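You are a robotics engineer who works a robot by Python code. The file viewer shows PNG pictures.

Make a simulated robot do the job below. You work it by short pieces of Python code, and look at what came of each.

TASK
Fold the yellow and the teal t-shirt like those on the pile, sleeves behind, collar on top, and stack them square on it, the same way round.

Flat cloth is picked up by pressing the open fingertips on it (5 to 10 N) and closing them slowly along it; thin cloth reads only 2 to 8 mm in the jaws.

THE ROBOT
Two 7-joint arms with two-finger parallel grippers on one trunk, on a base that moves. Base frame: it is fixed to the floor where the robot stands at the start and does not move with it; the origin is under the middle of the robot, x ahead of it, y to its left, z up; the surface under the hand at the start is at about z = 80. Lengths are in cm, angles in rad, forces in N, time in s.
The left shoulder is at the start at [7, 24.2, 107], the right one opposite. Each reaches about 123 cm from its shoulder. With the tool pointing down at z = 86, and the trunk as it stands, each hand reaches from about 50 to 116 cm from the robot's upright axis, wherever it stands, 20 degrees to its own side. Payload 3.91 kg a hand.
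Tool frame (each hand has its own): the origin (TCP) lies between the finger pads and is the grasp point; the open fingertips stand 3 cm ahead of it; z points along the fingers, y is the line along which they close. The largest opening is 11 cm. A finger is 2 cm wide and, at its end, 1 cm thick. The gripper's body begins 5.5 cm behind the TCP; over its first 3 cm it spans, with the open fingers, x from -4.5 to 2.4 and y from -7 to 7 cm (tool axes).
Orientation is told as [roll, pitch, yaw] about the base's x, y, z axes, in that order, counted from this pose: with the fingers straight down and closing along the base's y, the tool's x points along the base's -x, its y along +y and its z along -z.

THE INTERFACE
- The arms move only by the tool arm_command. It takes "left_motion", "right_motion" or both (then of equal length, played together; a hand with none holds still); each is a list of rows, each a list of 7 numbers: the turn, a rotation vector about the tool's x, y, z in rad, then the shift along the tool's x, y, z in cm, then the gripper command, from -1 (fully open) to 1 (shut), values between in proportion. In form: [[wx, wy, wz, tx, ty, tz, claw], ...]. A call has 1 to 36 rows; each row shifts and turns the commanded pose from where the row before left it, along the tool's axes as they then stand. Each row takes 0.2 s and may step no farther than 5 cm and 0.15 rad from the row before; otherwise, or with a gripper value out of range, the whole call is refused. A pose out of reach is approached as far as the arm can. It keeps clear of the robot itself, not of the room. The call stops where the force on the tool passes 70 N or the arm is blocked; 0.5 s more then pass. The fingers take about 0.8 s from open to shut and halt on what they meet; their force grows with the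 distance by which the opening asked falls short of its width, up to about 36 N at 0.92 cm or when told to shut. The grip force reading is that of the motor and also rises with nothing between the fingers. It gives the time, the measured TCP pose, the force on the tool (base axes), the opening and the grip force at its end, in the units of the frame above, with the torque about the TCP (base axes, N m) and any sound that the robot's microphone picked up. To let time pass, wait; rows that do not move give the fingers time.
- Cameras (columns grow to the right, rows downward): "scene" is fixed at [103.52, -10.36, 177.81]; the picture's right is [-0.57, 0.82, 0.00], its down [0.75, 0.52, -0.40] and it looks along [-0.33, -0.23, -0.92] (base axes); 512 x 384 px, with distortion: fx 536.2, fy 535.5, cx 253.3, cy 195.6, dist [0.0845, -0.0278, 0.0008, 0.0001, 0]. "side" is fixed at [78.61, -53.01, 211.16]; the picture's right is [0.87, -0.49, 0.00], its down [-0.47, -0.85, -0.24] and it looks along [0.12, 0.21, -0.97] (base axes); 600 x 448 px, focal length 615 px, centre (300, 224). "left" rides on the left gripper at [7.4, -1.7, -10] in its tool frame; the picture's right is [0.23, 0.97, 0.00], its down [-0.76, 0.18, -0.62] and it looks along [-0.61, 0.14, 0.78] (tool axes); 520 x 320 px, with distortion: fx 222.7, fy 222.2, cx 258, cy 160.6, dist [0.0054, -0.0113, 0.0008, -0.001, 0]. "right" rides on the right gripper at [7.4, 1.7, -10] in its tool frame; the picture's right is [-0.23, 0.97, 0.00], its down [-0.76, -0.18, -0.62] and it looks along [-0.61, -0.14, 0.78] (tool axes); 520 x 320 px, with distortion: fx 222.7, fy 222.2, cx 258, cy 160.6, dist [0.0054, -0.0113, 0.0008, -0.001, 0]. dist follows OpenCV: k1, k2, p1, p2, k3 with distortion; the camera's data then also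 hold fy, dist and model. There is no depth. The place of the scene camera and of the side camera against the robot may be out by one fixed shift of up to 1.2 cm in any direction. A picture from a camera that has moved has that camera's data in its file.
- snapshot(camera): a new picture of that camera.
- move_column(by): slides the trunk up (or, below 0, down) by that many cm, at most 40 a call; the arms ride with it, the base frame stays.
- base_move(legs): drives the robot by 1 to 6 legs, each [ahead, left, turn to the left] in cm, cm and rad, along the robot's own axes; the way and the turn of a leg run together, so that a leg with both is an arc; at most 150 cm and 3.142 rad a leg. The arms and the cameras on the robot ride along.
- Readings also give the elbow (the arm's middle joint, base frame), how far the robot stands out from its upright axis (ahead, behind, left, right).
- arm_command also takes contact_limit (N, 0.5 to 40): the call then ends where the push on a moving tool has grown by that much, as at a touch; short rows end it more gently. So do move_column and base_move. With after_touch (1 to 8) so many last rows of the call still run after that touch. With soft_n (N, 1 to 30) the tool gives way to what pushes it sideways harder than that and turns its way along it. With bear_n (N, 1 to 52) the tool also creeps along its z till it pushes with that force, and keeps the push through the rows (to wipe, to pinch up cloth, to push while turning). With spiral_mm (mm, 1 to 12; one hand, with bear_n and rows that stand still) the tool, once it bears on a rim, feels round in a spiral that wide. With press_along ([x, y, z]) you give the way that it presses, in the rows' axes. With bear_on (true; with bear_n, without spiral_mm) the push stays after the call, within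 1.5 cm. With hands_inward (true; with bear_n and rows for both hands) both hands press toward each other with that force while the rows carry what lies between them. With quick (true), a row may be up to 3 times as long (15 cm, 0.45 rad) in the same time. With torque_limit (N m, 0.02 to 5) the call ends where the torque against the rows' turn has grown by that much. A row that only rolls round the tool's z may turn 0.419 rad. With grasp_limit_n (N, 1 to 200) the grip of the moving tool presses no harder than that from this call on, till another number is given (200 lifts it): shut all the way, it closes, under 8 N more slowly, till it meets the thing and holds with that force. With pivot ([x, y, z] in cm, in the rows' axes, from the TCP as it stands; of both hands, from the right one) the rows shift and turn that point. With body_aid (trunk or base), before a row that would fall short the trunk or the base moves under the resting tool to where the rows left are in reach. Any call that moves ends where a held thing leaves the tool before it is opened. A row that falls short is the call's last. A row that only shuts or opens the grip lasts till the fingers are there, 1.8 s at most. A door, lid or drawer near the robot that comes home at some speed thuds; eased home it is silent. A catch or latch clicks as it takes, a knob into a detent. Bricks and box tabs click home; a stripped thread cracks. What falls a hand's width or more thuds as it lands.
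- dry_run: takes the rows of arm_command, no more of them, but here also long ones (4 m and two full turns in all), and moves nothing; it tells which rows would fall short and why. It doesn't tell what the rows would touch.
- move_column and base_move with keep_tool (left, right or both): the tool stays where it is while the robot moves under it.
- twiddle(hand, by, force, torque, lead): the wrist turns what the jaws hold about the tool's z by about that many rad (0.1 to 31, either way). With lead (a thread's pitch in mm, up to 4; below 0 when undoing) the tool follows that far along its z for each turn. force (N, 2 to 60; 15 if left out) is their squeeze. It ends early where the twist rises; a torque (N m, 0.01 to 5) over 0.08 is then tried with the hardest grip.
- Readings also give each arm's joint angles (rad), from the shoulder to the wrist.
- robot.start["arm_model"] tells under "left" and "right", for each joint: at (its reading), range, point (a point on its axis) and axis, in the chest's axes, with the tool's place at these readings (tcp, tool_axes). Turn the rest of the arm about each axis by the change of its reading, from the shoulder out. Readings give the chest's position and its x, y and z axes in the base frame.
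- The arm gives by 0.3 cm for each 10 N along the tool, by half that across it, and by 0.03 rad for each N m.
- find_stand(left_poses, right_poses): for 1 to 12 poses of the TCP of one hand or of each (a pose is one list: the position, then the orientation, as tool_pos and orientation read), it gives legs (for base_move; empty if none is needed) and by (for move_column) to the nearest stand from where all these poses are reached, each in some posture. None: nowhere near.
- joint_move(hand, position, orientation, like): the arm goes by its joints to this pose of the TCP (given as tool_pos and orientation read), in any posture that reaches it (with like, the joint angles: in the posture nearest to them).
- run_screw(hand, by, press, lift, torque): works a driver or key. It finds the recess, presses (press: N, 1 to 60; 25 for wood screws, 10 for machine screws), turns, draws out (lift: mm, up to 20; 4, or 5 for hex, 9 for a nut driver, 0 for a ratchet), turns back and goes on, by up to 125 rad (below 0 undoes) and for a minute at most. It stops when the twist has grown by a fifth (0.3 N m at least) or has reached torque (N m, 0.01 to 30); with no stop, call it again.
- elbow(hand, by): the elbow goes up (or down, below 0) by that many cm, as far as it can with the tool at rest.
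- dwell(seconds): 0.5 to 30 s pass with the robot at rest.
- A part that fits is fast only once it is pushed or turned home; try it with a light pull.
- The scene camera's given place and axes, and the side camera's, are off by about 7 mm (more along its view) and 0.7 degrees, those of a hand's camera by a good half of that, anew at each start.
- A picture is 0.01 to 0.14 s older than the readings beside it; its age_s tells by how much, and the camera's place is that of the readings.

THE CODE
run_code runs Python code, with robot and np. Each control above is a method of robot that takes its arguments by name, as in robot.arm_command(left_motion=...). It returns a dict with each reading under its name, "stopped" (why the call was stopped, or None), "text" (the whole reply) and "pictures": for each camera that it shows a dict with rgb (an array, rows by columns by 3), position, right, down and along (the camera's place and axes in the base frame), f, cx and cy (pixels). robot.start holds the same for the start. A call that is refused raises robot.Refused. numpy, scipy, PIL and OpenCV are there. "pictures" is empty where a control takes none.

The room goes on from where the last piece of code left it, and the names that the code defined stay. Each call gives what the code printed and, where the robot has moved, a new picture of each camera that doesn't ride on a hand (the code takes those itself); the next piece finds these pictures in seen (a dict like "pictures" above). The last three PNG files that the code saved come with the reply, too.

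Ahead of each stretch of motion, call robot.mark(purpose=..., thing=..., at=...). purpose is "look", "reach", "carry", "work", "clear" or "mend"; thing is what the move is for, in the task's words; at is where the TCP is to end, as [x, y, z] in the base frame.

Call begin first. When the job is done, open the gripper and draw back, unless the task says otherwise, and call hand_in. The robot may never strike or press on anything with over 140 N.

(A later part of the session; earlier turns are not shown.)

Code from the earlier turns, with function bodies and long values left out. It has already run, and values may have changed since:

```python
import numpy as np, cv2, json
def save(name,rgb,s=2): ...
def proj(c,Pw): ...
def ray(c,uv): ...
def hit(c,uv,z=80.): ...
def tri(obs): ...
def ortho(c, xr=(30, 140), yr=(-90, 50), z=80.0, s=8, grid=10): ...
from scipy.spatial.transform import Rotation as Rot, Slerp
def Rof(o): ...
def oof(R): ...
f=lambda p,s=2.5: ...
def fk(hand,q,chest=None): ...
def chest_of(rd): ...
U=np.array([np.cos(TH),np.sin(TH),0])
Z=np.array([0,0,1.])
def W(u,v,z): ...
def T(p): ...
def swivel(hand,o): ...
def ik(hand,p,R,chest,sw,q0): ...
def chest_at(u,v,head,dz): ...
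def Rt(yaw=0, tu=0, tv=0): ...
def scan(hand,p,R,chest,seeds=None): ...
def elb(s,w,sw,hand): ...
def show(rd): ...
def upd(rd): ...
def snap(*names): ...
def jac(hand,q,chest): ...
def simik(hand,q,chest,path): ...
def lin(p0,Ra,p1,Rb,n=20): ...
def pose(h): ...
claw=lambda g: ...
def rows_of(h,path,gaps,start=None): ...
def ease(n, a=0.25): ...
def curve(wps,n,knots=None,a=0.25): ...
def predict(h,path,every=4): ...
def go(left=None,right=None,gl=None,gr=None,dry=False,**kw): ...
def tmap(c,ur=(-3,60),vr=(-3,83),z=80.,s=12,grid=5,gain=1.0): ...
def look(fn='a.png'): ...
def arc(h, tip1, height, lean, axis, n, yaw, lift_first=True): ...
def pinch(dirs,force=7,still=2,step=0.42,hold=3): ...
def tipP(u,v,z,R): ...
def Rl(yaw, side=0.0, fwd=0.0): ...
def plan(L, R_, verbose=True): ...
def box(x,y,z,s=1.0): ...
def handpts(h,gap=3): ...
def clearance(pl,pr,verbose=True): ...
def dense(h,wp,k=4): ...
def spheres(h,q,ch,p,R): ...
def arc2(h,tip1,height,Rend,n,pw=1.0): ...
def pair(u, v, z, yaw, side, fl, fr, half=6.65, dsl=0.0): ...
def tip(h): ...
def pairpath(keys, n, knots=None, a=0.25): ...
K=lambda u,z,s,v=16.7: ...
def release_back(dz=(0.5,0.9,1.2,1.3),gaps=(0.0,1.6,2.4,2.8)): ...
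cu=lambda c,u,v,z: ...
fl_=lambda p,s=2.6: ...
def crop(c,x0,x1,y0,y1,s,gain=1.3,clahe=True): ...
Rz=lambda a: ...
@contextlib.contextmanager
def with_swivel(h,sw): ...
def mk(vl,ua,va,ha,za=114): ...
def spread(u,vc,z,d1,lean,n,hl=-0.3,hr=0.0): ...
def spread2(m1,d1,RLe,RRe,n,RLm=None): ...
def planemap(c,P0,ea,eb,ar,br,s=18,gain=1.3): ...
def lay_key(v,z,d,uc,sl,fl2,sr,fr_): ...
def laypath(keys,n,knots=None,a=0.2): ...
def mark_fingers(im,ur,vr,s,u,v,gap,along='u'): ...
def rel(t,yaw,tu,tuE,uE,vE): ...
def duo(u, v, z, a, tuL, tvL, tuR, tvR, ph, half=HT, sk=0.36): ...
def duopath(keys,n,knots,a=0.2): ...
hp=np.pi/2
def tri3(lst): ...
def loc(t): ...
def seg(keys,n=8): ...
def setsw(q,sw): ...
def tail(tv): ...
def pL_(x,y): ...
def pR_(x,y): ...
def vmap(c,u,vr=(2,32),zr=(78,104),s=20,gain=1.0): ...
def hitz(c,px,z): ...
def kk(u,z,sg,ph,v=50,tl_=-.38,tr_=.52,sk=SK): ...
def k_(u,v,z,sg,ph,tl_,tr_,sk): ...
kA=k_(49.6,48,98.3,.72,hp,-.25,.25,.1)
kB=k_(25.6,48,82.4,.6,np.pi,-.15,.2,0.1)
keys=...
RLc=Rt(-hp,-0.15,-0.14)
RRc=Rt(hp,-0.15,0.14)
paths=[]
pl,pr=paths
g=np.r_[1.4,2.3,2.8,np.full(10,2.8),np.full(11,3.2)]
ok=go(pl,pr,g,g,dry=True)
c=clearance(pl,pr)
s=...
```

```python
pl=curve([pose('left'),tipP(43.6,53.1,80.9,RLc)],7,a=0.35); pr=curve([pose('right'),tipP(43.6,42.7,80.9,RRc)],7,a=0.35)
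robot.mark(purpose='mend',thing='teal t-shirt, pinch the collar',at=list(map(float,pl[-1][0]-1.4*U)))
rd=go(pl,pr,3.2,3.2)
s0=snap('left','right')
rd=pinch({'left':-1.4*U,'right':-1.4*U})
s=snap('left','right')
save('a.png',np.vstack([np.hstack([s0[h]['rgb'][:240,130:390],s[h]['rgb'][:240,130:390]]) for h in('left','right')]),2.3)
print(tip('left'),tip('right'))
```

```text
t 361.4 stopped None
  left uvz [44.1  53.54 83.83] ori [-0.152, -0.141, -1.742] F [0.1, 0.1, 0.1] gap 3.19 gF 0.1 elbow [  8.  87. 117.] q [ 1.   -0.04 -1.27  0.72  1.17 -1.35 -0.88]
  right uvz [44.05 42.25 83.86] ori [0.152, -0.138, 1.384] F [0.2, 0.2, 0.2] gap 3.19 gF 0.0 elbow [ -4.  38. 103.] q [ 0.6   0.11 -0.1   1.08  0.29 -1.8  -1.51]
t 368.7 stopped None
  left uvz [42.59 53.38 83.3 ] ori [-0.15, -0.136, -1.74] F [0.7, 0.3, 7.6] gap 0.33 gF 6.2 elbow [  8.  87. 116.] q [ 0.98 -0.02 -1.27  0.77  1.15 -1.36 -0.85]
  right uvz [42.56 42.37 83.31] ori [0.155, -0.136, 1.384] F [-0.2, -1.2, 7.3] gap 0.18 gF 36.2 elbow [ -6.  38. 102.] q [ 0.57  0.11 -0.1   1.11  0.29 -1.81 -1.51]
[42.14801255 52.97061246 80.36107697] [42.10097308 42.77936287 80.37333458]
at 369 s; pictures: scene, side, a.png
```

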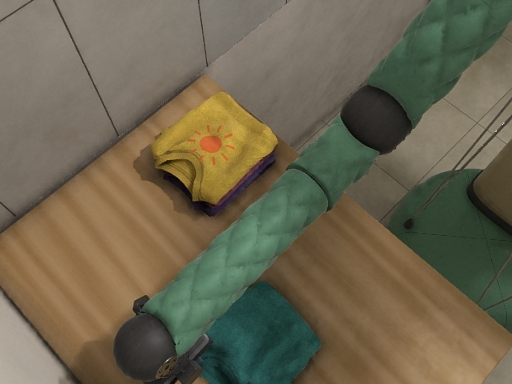

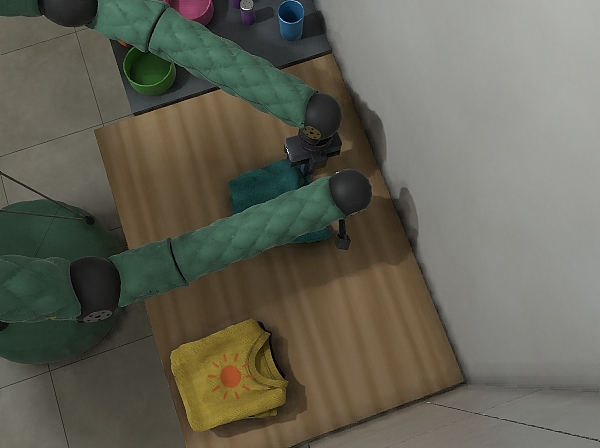

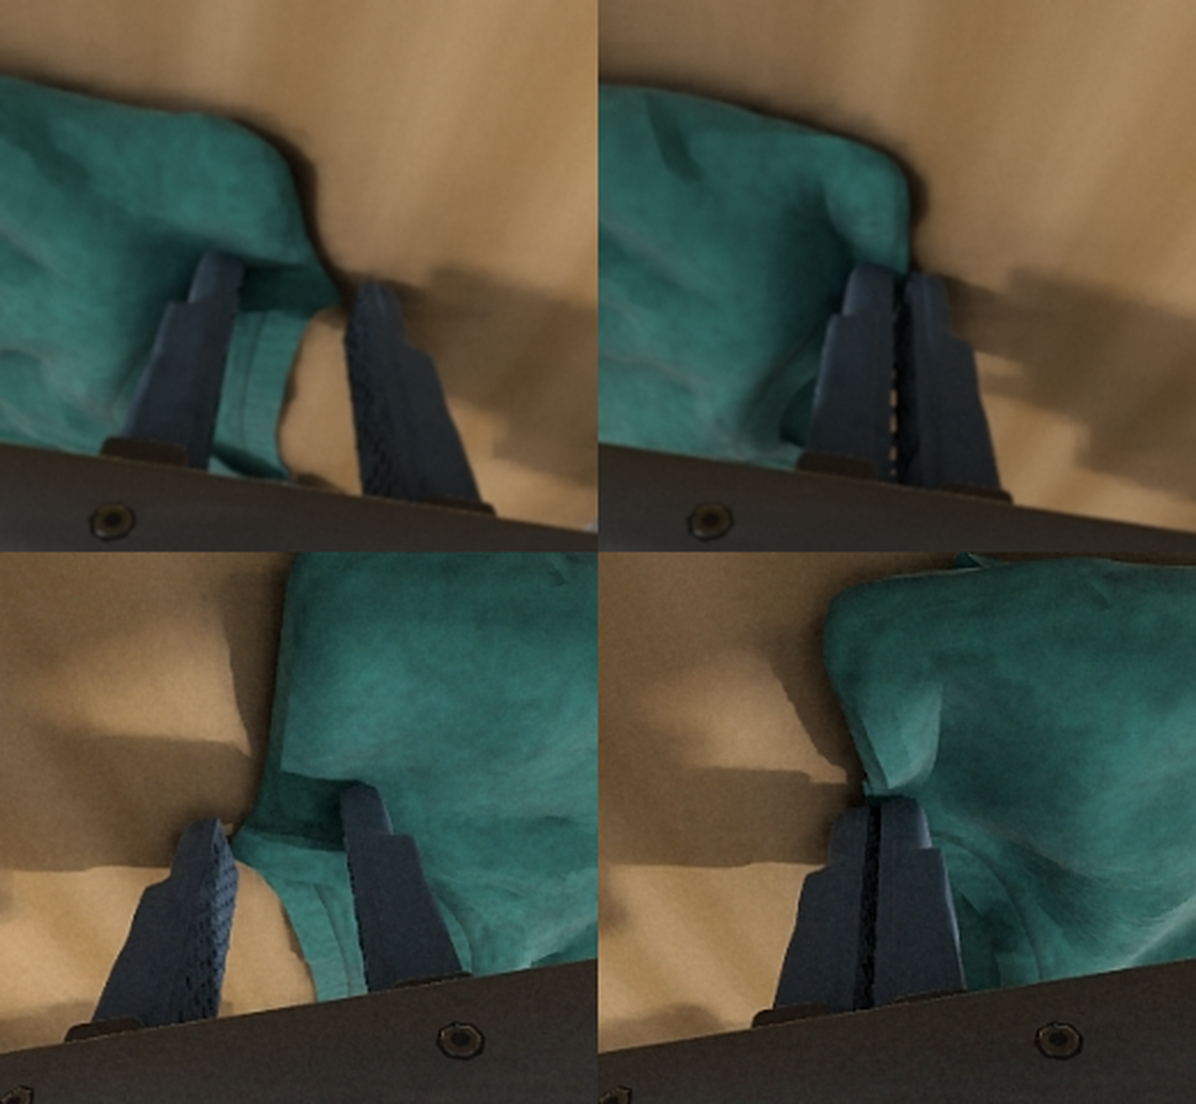

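```python
def two(u,z,sg,half=5.1,v=47.87,tv=0.14): return tipP(u,v+half,z,Rt(-hp,sg,-tv)),tipP(u,v-half,z,Rt(hp,sg,tv))
def twopath(keys,n,knots=None,a=0.25):
    ws=[two(*k) for k in keys]
    return [curve([pose(h)]+[w[i] for w in ws],n,knots=knots,a=a) for i,h in enumerate(('left','right'))]
pl,pr=twopath([(41.4,84,-0.08),(38,89.5,0.08)],9,knots=[0,4,10.5],a=0.35)
ok=go(pl,pr,0,0,dry=True); c=clearance(pl,pr)
if ok:
    robot.mark(purpose='mend',thing='teal t-shirt, open the last fold',at=list(map(float,pl[-1][0])))
    rd=go(pl,pr,0,0)
    s=look()
```

```text
left rows 9 max step 1.6 0.038
left elbow end [  8.  97. 116.] min v 87.4 min z 116.2 q end [ 0.99  0.17 -1.31  1.28  0.99 -1.37 -0.53] margin [1.98 0.38 1.25 0.74 1.71 0.64 2.16] err 0.0
right rows 9 max step 1.6 0.038
right elbow end [-12.  37.  97.] min v 36.9 min z 97.5 q end [ 0.42  0.13 -0.07  1.53  0.29 -1.85 -1.46] margin [1.57 0.51 2.47 0.98 2.57 0.16 1.5 ] err 0.0
every row is in reach
clear: arms 3.4 (row 0), right wall 31.2 (row 3), back wall 6.6, above table 7.7
t 371.0 stopped None
  left uvz [37.7  53.4  92.23] ori [0.079, -0.138, -1.757] F [-0.4, -0.6, -0.6] gap 0.2 gF 36.4 elbow [  8.  98. 116.] q [ 0.99  0.17 -1.32  1.28  0.97 -1.36 -0.52]
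  right uvz [37.74 42.22 92.25] ori [-0.08, -0.141, 1.396] F [0.3, 0.5, -0.3] gap 0.18 gF 35.5 elbow [-13.  37.  97.] q [ 0.41  0.13 -0.06  1.54  0.29 -1.84 -1.46]
at 371 s; pictures: scene, side, a.png
```

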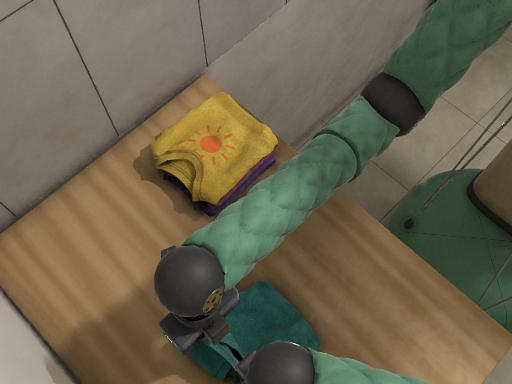

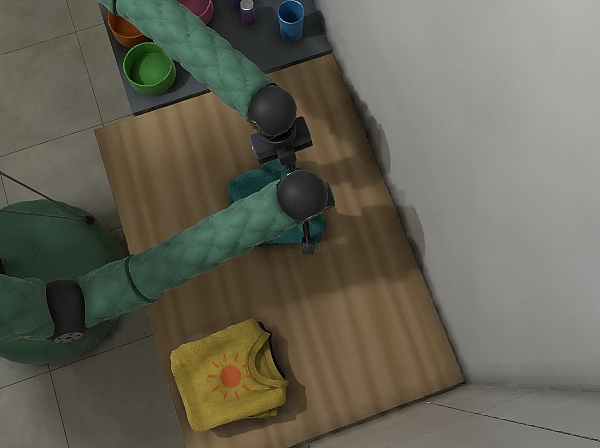

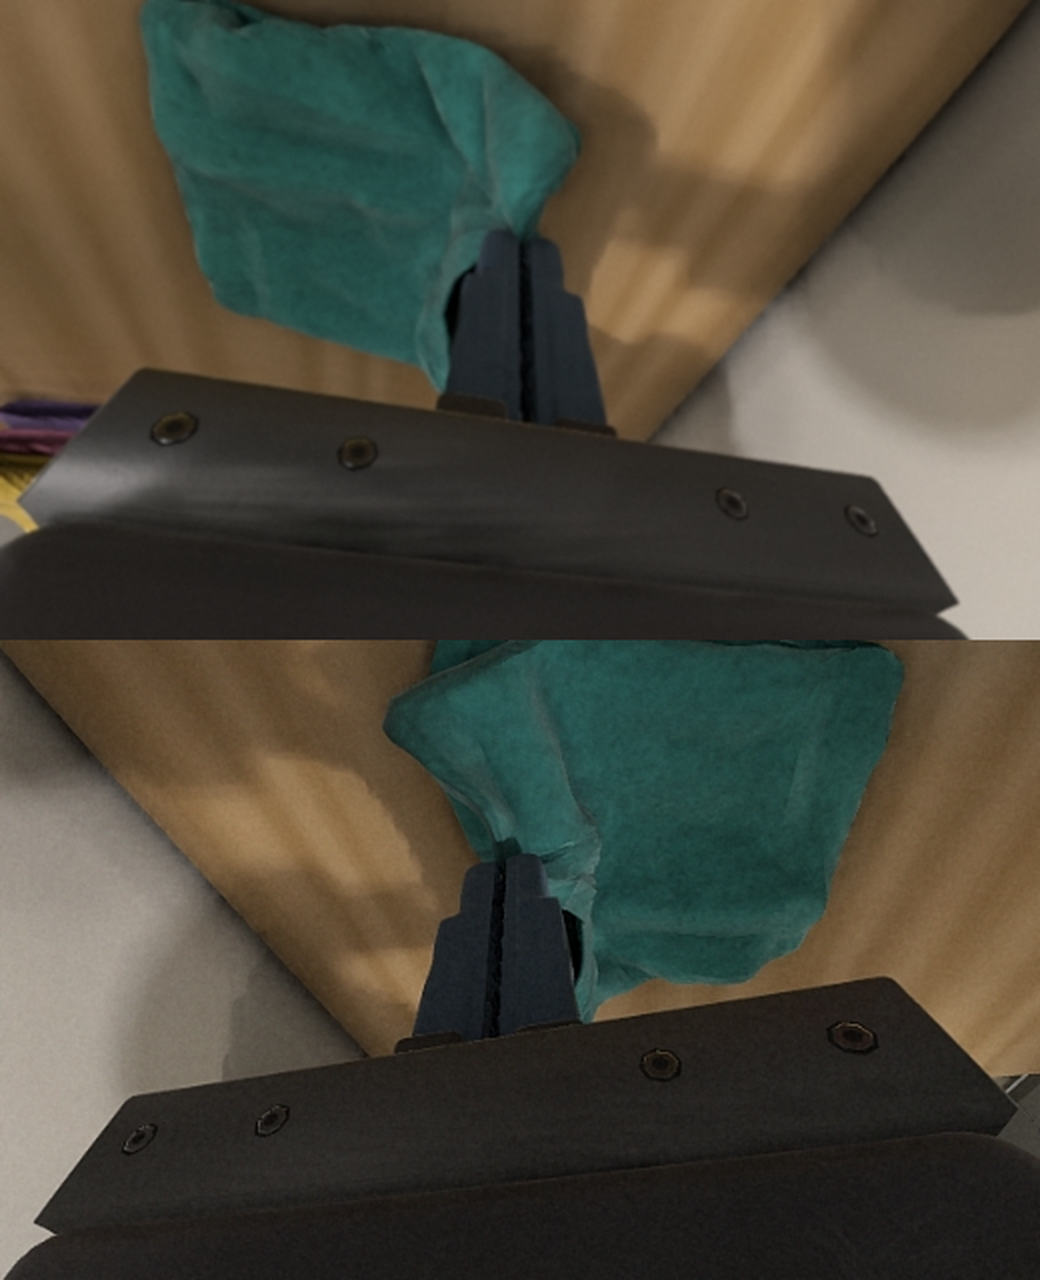

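```python
pl,pr=twopath([(31,93,0.3),(22,93.5,0.5),(13,90,0.6),(7.7,85.3,0.62),(5.7,82.0,0.6)],22,a=0.2)
ok=go(pl,pr,0,0,dry=True); c=clearance(pl,pr)
if ok:
    robot.mark(purpose='mend',thing='teal t-shirt, open the last fold',at=list(map(float,pl[-1][0])))
    rd=go(pl,pr,0,0)
    s=look(); s2=snap('side','scene'); sd,sc_=s2['side'],s2['scene']
    save('c.png',np.hstack([tmap(sd,ur=(-2,46),vr=(30,66),z=80.8,s=17,grid=2,gain=1.7),tmap(sc_,ur=(-2,46),vr=(30,66),z=80.8,s=17,grid=2,gain=1.3)]),1)
    print(tip('left'),tip('right'))
```

```text
left rows 22 max step 2.14 0.054
left elbow end [ -4. 106. 105.] min v 97.8 min z 104.9 q end [ 0.71  0.32 -1.68  1.95  0.05 -1.49  0.15] margin [1.86 0.57 0.88 0.52 1.89 0.49 2.49] err 0.0
right rows 22 max step 2.15 0.054
right elbow end [-57.  36.  95.] min v 35.8 min z 91.2 q end [-0.44  0.13  0.01  2.21  0.21 -1.16 -1.51] margin [0.71 0.53 2.5  0.26 2.57 0.16 1.5 ] err 0.0
every row is in reach
clear: arms 2.9 (row 17), right wall 31.0 (row 10), back wall 13.6, above table 4.7
t 375.6 stopped None
  left uvz [ 4.04 53.39 84.4 ] ori [0.607, -0.134, -1.794] F [-1.9, -1.5, -1.8] gap 0.2 gF 36.1 elbow [ -5. 106. 104.] q [ 0.69  0.32 -1.67  1.93  0.04 -1.47  0.13]
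  right uvz [ 3.96 42.48 84.38] ori [-0.604, -0.136, 1.431] F [0.1, 0.5, 0.2] gap 0.18 gF 36.0 elbow [-57.  37.  95.] q [-0.44  0.12  0.01  2.19  0.22 -1.14 -1.51]
[ 5.73307604 52.98257206 81.95800072] [ 5.64865298 42.87812826 81.93358875]
at 376 s; pictures: scene, side, a.png, c.png
```

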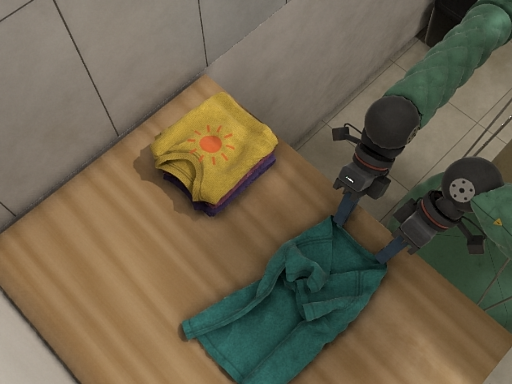

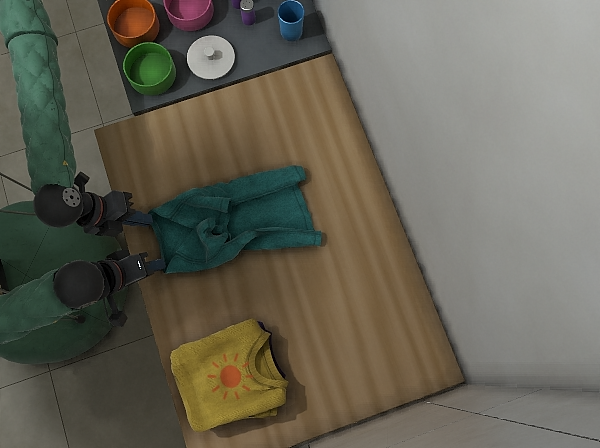

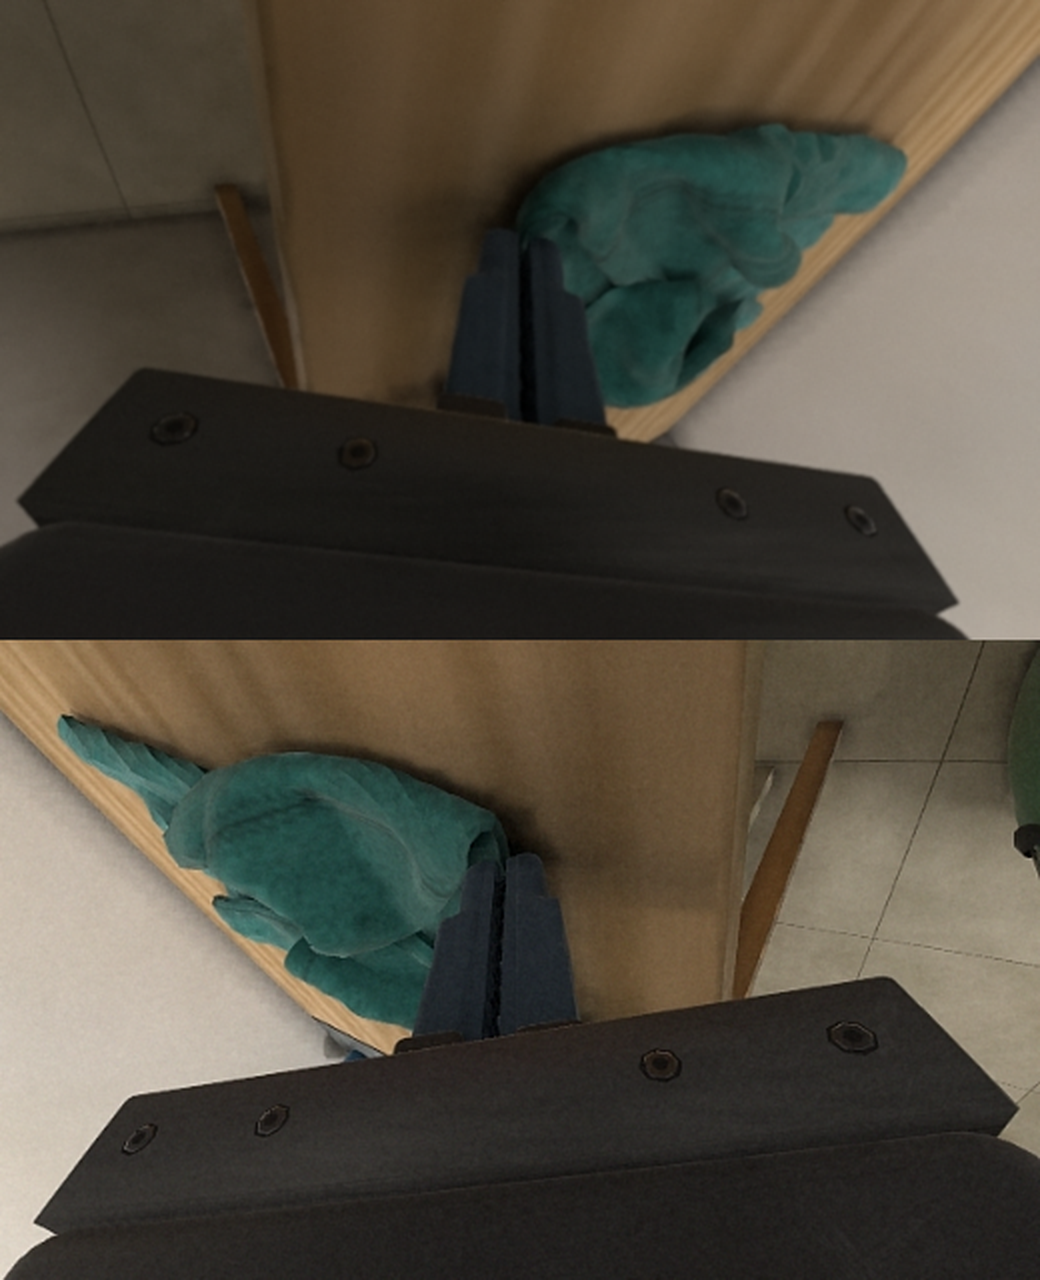

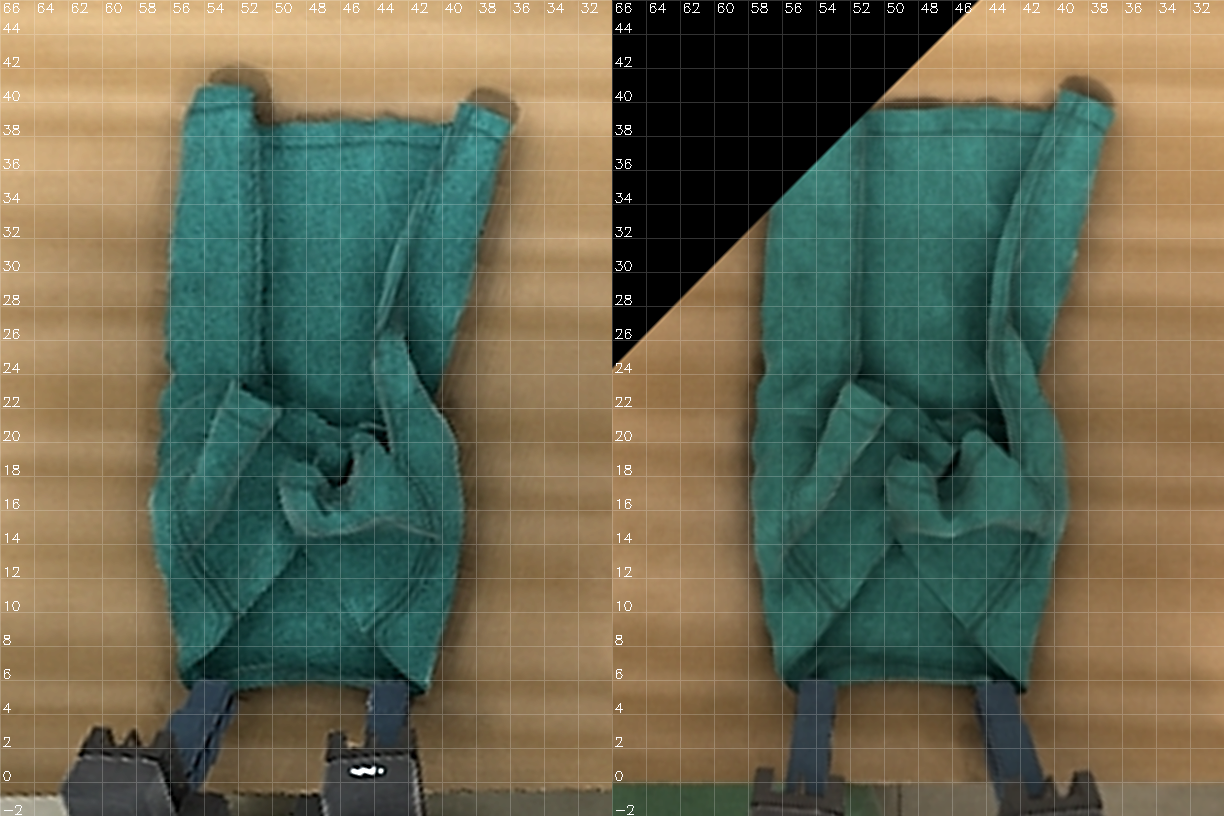

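```python
def avgsnap(cam,n=6):
    ps=[robot.snapshot(camera=cam)['pictures'][cam] for _ in range(n)]; c=dict(ps[0]); c['rgb']=np.mean([np.asarray(p['rgb'],float) for p in ps],0); return c
sd=avgsnap('side'); sc_=avgsnap('scene')
save('b.png',np.hstack([tmap(sd,ur=(4,30),vr=(37,60),z=82,s=28,grid=2,gain=2.0),tmap(sc_,ur=(4,30),vr=(37,60),z=82,s=28,grid=2,gain=1.5)]),1)
save('a.png',np.clip(np.vstack([np.asarray(s['left']['rgb'])[50:220,240:470],np.asarray(s['right']['rgb'])[20:200,20:250]]).astype(float)*1.5,0,255),3.6)
```

```text
at 376 s; pictures: b.png, a.png
```

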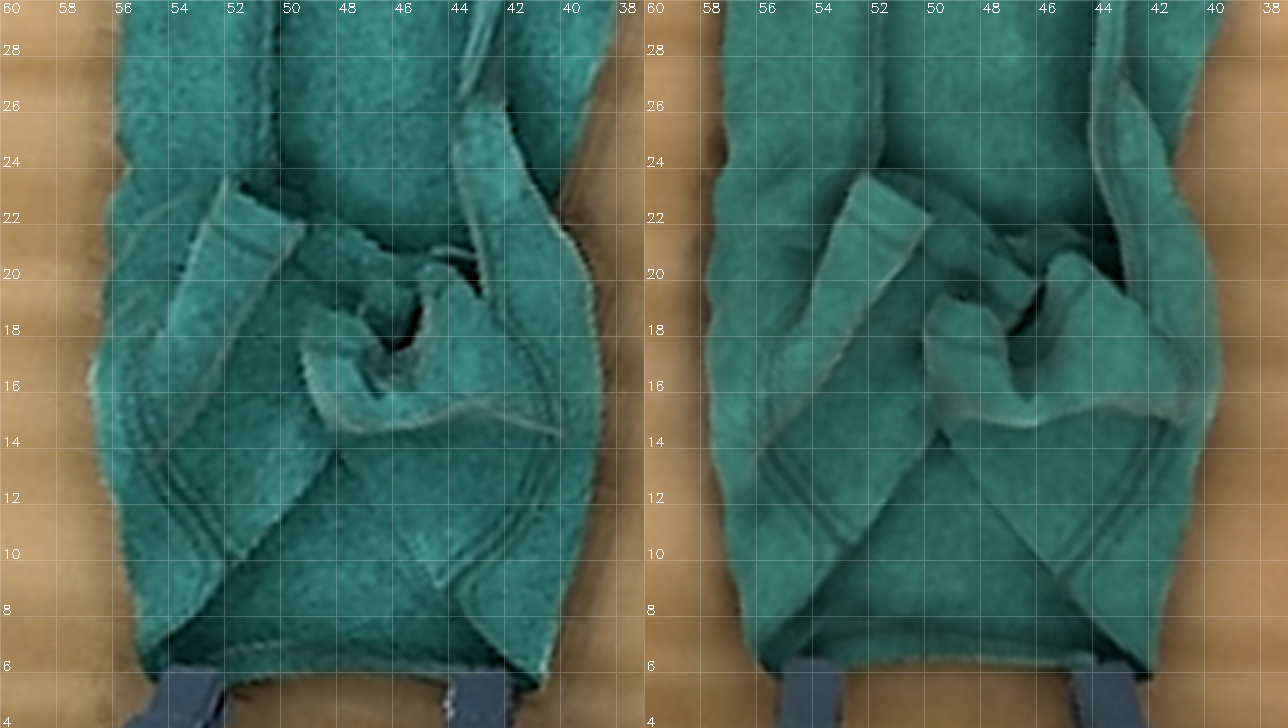

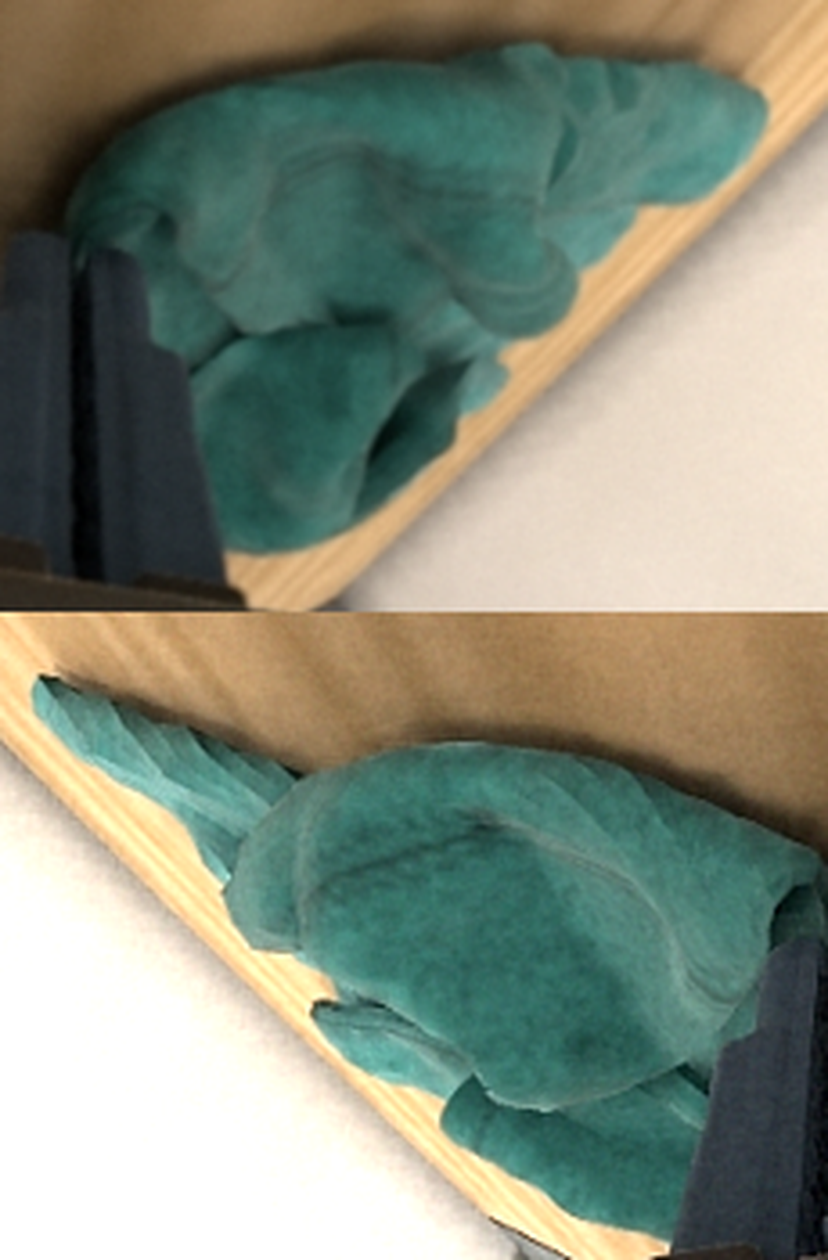

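```python
def two_(u,z,sg): return two(u,z,sg,5.07,47.93)
ws=[two_(5.7,81.95,0.55),two_(5.8,82.0,0.47),two_(5.9,81.9,0.37),two_(5.8,81.7,0.27)]
ws2=[two_(5.8,81.7,0.27),two_(4.2,81.3,0.16),two_(1.4,81.15,0.14),two_(0.4,83.2,0.2),two_(1.5,86,0.25)]
pl,pr=[[w[i] for w in ws]+curve([w[i] for w in ws2],11,knots=[0,2.2,5,7.5,10.5],a=0.25) for i in (0,1)]
g=np.r_[1.2,2.0,2.6,2.8,np.full(11,2.8)]
ok=go(pl,pr,g,g,dry=True); c=clearance(pl,pr)
if ok:
    robot.mark(purpose='clear',thing='teal t-shirt, collar',at=list(map(float,pl[-1][0])))
    rd=go(pl,pr,g,g)
    s=look(); sd=avgsnap('side'); sc_=avgsnap('scene')
    save('c.png',np.hstack([tmap(sd,ur=(-2,44),vr=(34,62),z=81,s=22,grid=2,gain=1.8),tmap(sc_,ur=(-2,44),vr=(34,62),z=81,s=22,grid=2,gain=1.4)]),1)
```

```text
left rows 15 max step 1.29 0.1
left elbow end [ -4. 106. 106.] min v 105.7 min z 104.7 q end [ 0.72  0.33 -1.56  2.01  0.47 -1.54  0.05] margin [1.84 0.72 0.92 0.5  2.29 0.47 2.89] err 0.0
right rows 15 max step 1.29 0.1
right elbow end [-52.  35.  93.] min v 35.2 min z 92.4 q end [-0.34  0.15  0.    2.28  0.26 -1.67 -1.44] margin [0.74 0.53 2.55 0.24 2.59 0.31 1.5 ] err 0.0
every row is in reach
clear: arms 3.0 (row 0), right wall 30.3 (row 14), back wall 47.2, above table 5.2
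t 379.2 stopped None
  left uvz [ 0.76 53.43 88.88] ori [0.244, -0.14, -1.77] F [-1.0, -0.5, -0.8] gap 2.88 gF 0.1 elbow [ -3. 106. 106.] q [ 0.72  0.33 -1.57  2.02  0.47 -1.54  0.06]
  right uvz [ 0.75 42.46 88.87] ori [-0.25, -0.141, 1.405] F [0.0, 0.3, 0.0] gap 2.9 gF 0.0 elbow [-52.  35.  93.] q [-0.35  0.16  0.    2.28  0.27 -1.66 -1.43]
at 379 s; pictures: scene, side, a.png, c.png
```

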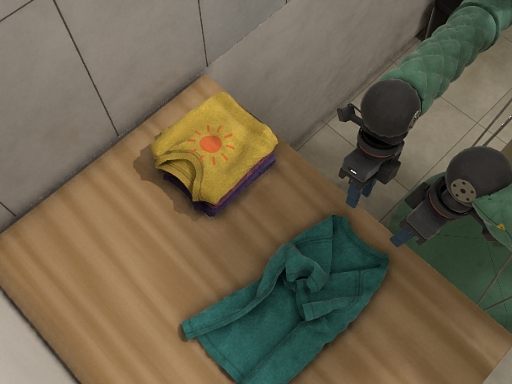

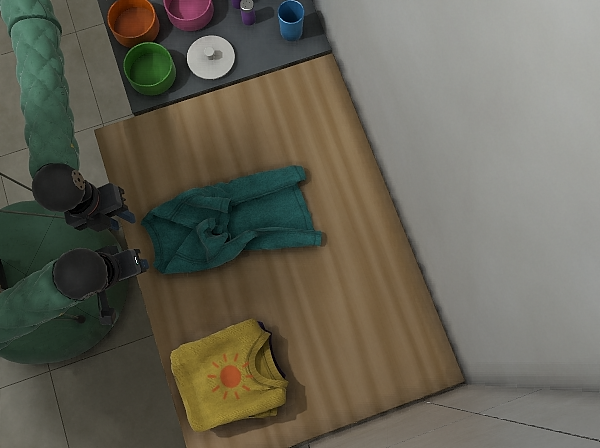

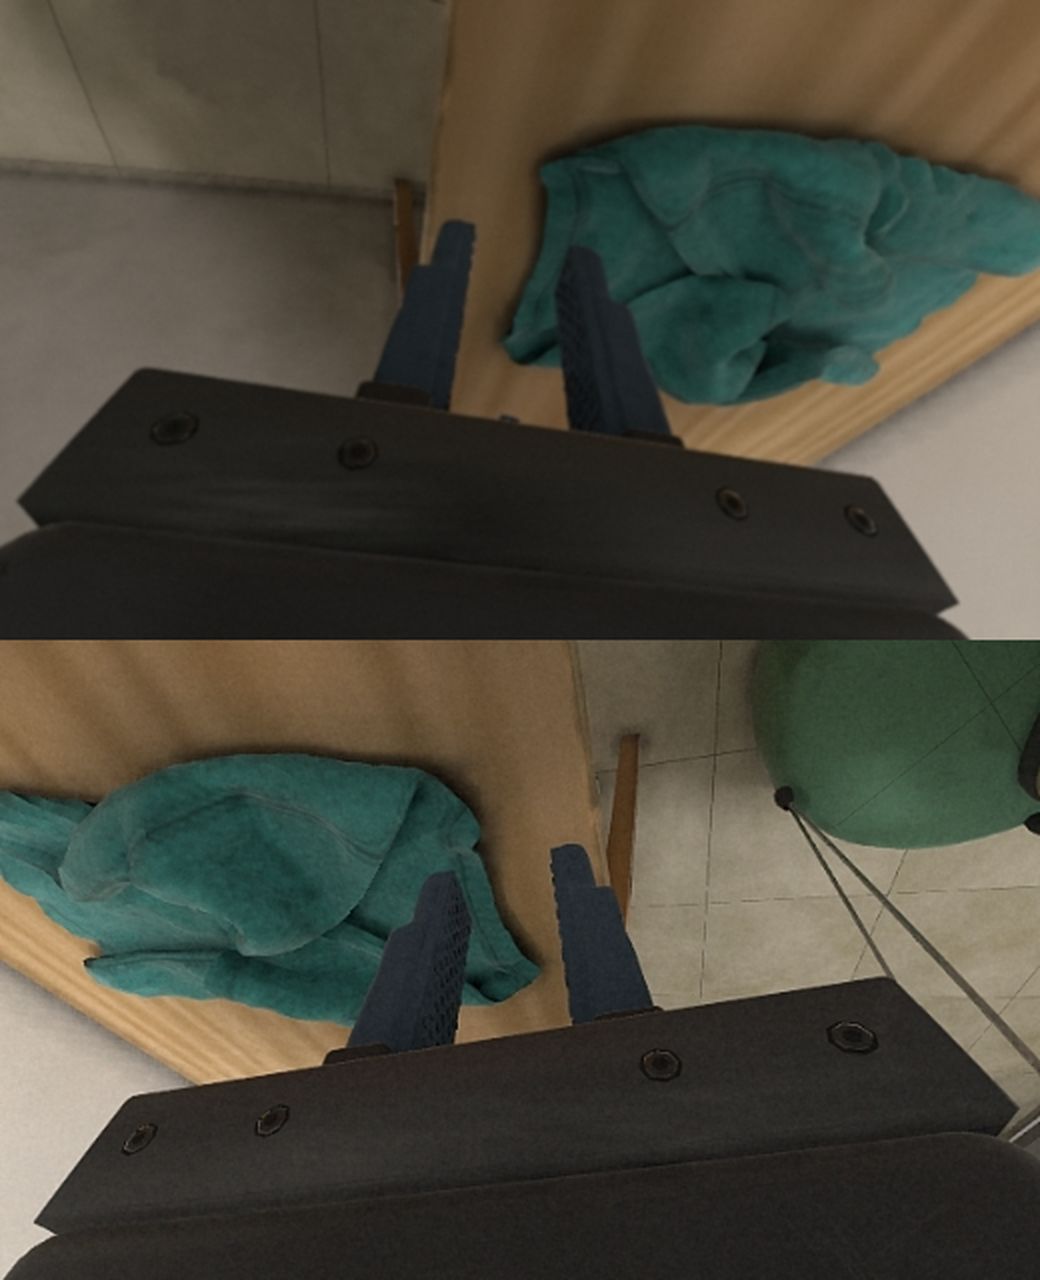

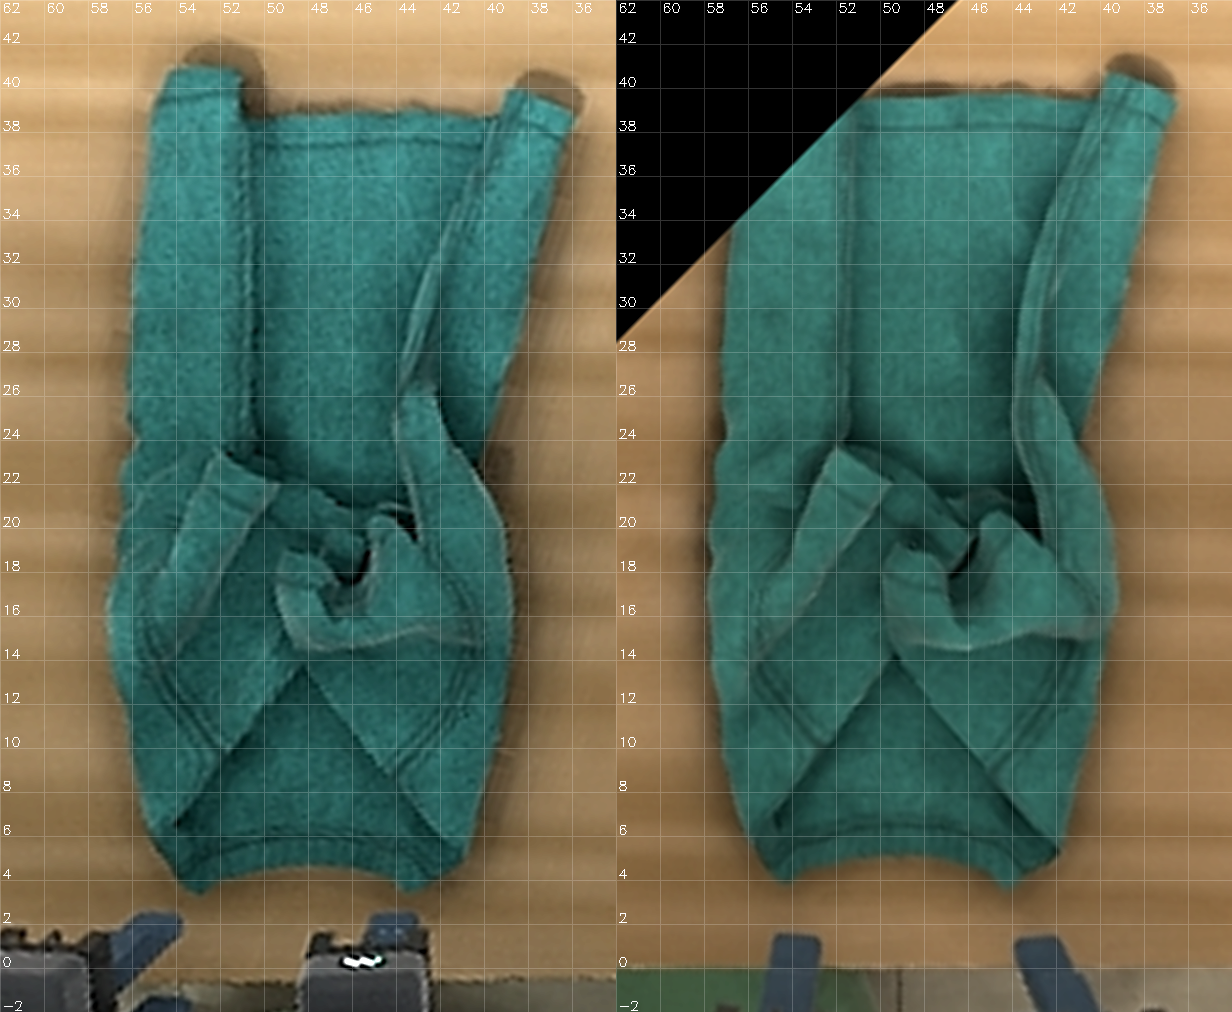

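```python
Rd=Rt(-hp,-0.2,-0.03)
w=[pose('left'),tipP(9,52,89,Rt(-hp,0.15,-0.1)),tipP(22,48.5,88.5,Rt(-hp,-0.1,-0.05)),tipP(28.2,47,84,Rd),tipP(28.6,46.9,80.72,Rd)]
pl=curve(w,20,a=0.25)
ok=go(pl,None,2.9,dry=True); c=clearance(pl,None)
if ok:
    robot.mark(purpose='mend',thing='teal t-shirt, draw the strip taut',at=list(map(float,W(34,48,84))))
    rd=go(pl,None,2.9); print(tip('left'))
```

```text
left rows 20 max step 2.4 0.037
left elbow end [  5.  88. 112.] min v 88.2 min z 106.0 q end [ 0.9  -0.01 -1.35  1.06  1.08 -1.5  -0.55] margin [1.88 0.4  1.01 0.5  1.77 0.43 2.45] err 0.0
every row is in reach
clear: arms 1.5 (row 7), right wall 30.1 (row 0), back wall 19.3, above table 7.2
t 383.5 stopped None
  left uvz [29.26 47.07 83.75] ori [-0.195, -0.028, -1.744] F [0.5, 0.0, 0.7] gap 2.88 gF 0.2 elbow [  5.  89. 112.] q [ 0.9   0.   -1.34  1.09  1.06 -1.51 -0.54]
  right uvz [ 0.73 42.45 88.85] ori [-0.25, -0.141, 1.405] F [-0.2, 0.2, -0.1] gap 2.9 gF 0.1 elbow [-52.  35.  93.] q [-0.35  0.16  0.    2.29  0.26 -1.66 -1.43]
[28.67535304 46.98180488 80.80801063]
at 384 s; pictures: scene, side
```

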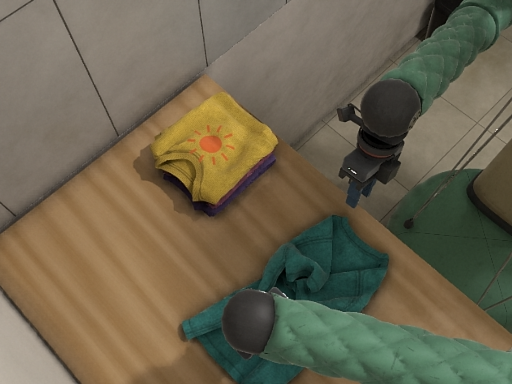

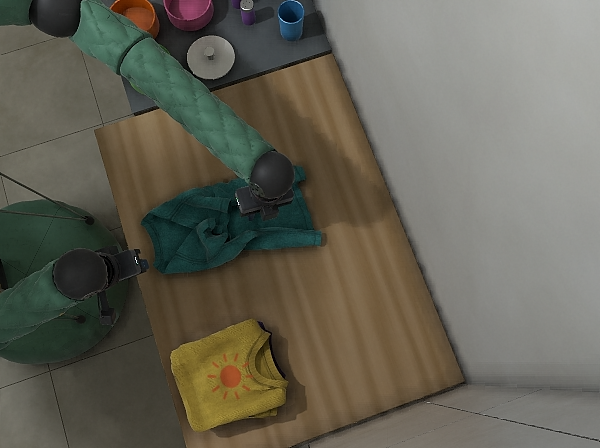

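```python
w=[pose('left'),tipP(28.8,47.0,80.55,Rd),tipP(33.8,48.0,80.55,Rd)]
pl=[tipP(28.7,46.98,80.62,Rd)]+curve(w[1:],8,a=0.3)
rd=go(pl,None,2.9); print(tip('left'))
pl=curve([pose('left'),tipP(34,48.3,84,Rd),tipP(34.5,53,87,Rt(-hp,-0.1,-0.1)),tipP(35,59,86,Rt(-hp,0,-0.14))],10,a=0.3)
rd=go(pl,None,2.9)
s=look(); sd=avgsnap('side'); sc_=avgsnap('scene')
save('c.png',np.hstack([tmap(sd,ur=(0,48),vr=(34,62),z=81,s=22,grid=2,gain=1.8),tmap(sc_,ur=(0,48),vr=(34,62),z=81,s=22,grid=2,gain=1.4)]),1)
```

```text
t 386.4 stopped None
  left uvz [34.48 48.11 83.63] ori [-0.199, -0.03, -1.747] F [-0.6, -0.2, 2.7] gap 2.86 gF 0.0 elbow [  6.  86. 114.] q [ 0.94 -0.04 -1.32  0.92  1.09 -1.48 -0.66]
  right uvz [ 0.73 42.45 88.85] ori [-0.25, -0.141, 1.405] F [-0.1, 0.2, 0.0] gap 2.9 gF 0.1 elbow [-52.  35.  94.] q [-0.35  0.16  0.    2.28  0.26 -1.66 -1.43]
[33.8911251  48.02046302 80.69052899]
t 388.9 stopped None
  left uvz [34.94 59.41 88.85] ori [0.0, -0.143, -1.752] F [0.2, -0.2, -0.5] gap 2.88 gF 0.0 elbow [  5. 103. 113.] q [ 0.92  0.26 -1.28  1.34  1.01 -1.39 -0.58]
  right uvz [ 0.74 42.45 88.84] ori [-0.25, -0.141, 1.405] F [-0.3, 0.2, -0.2] gap 2.9 gF 0.1 elbow [-52.  35.  94.] q [-0.35  0.16  0.    2.28  0.27 -1.66 -1.43]
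at 389 s; pictures: scene, side, a.png, c.png
```

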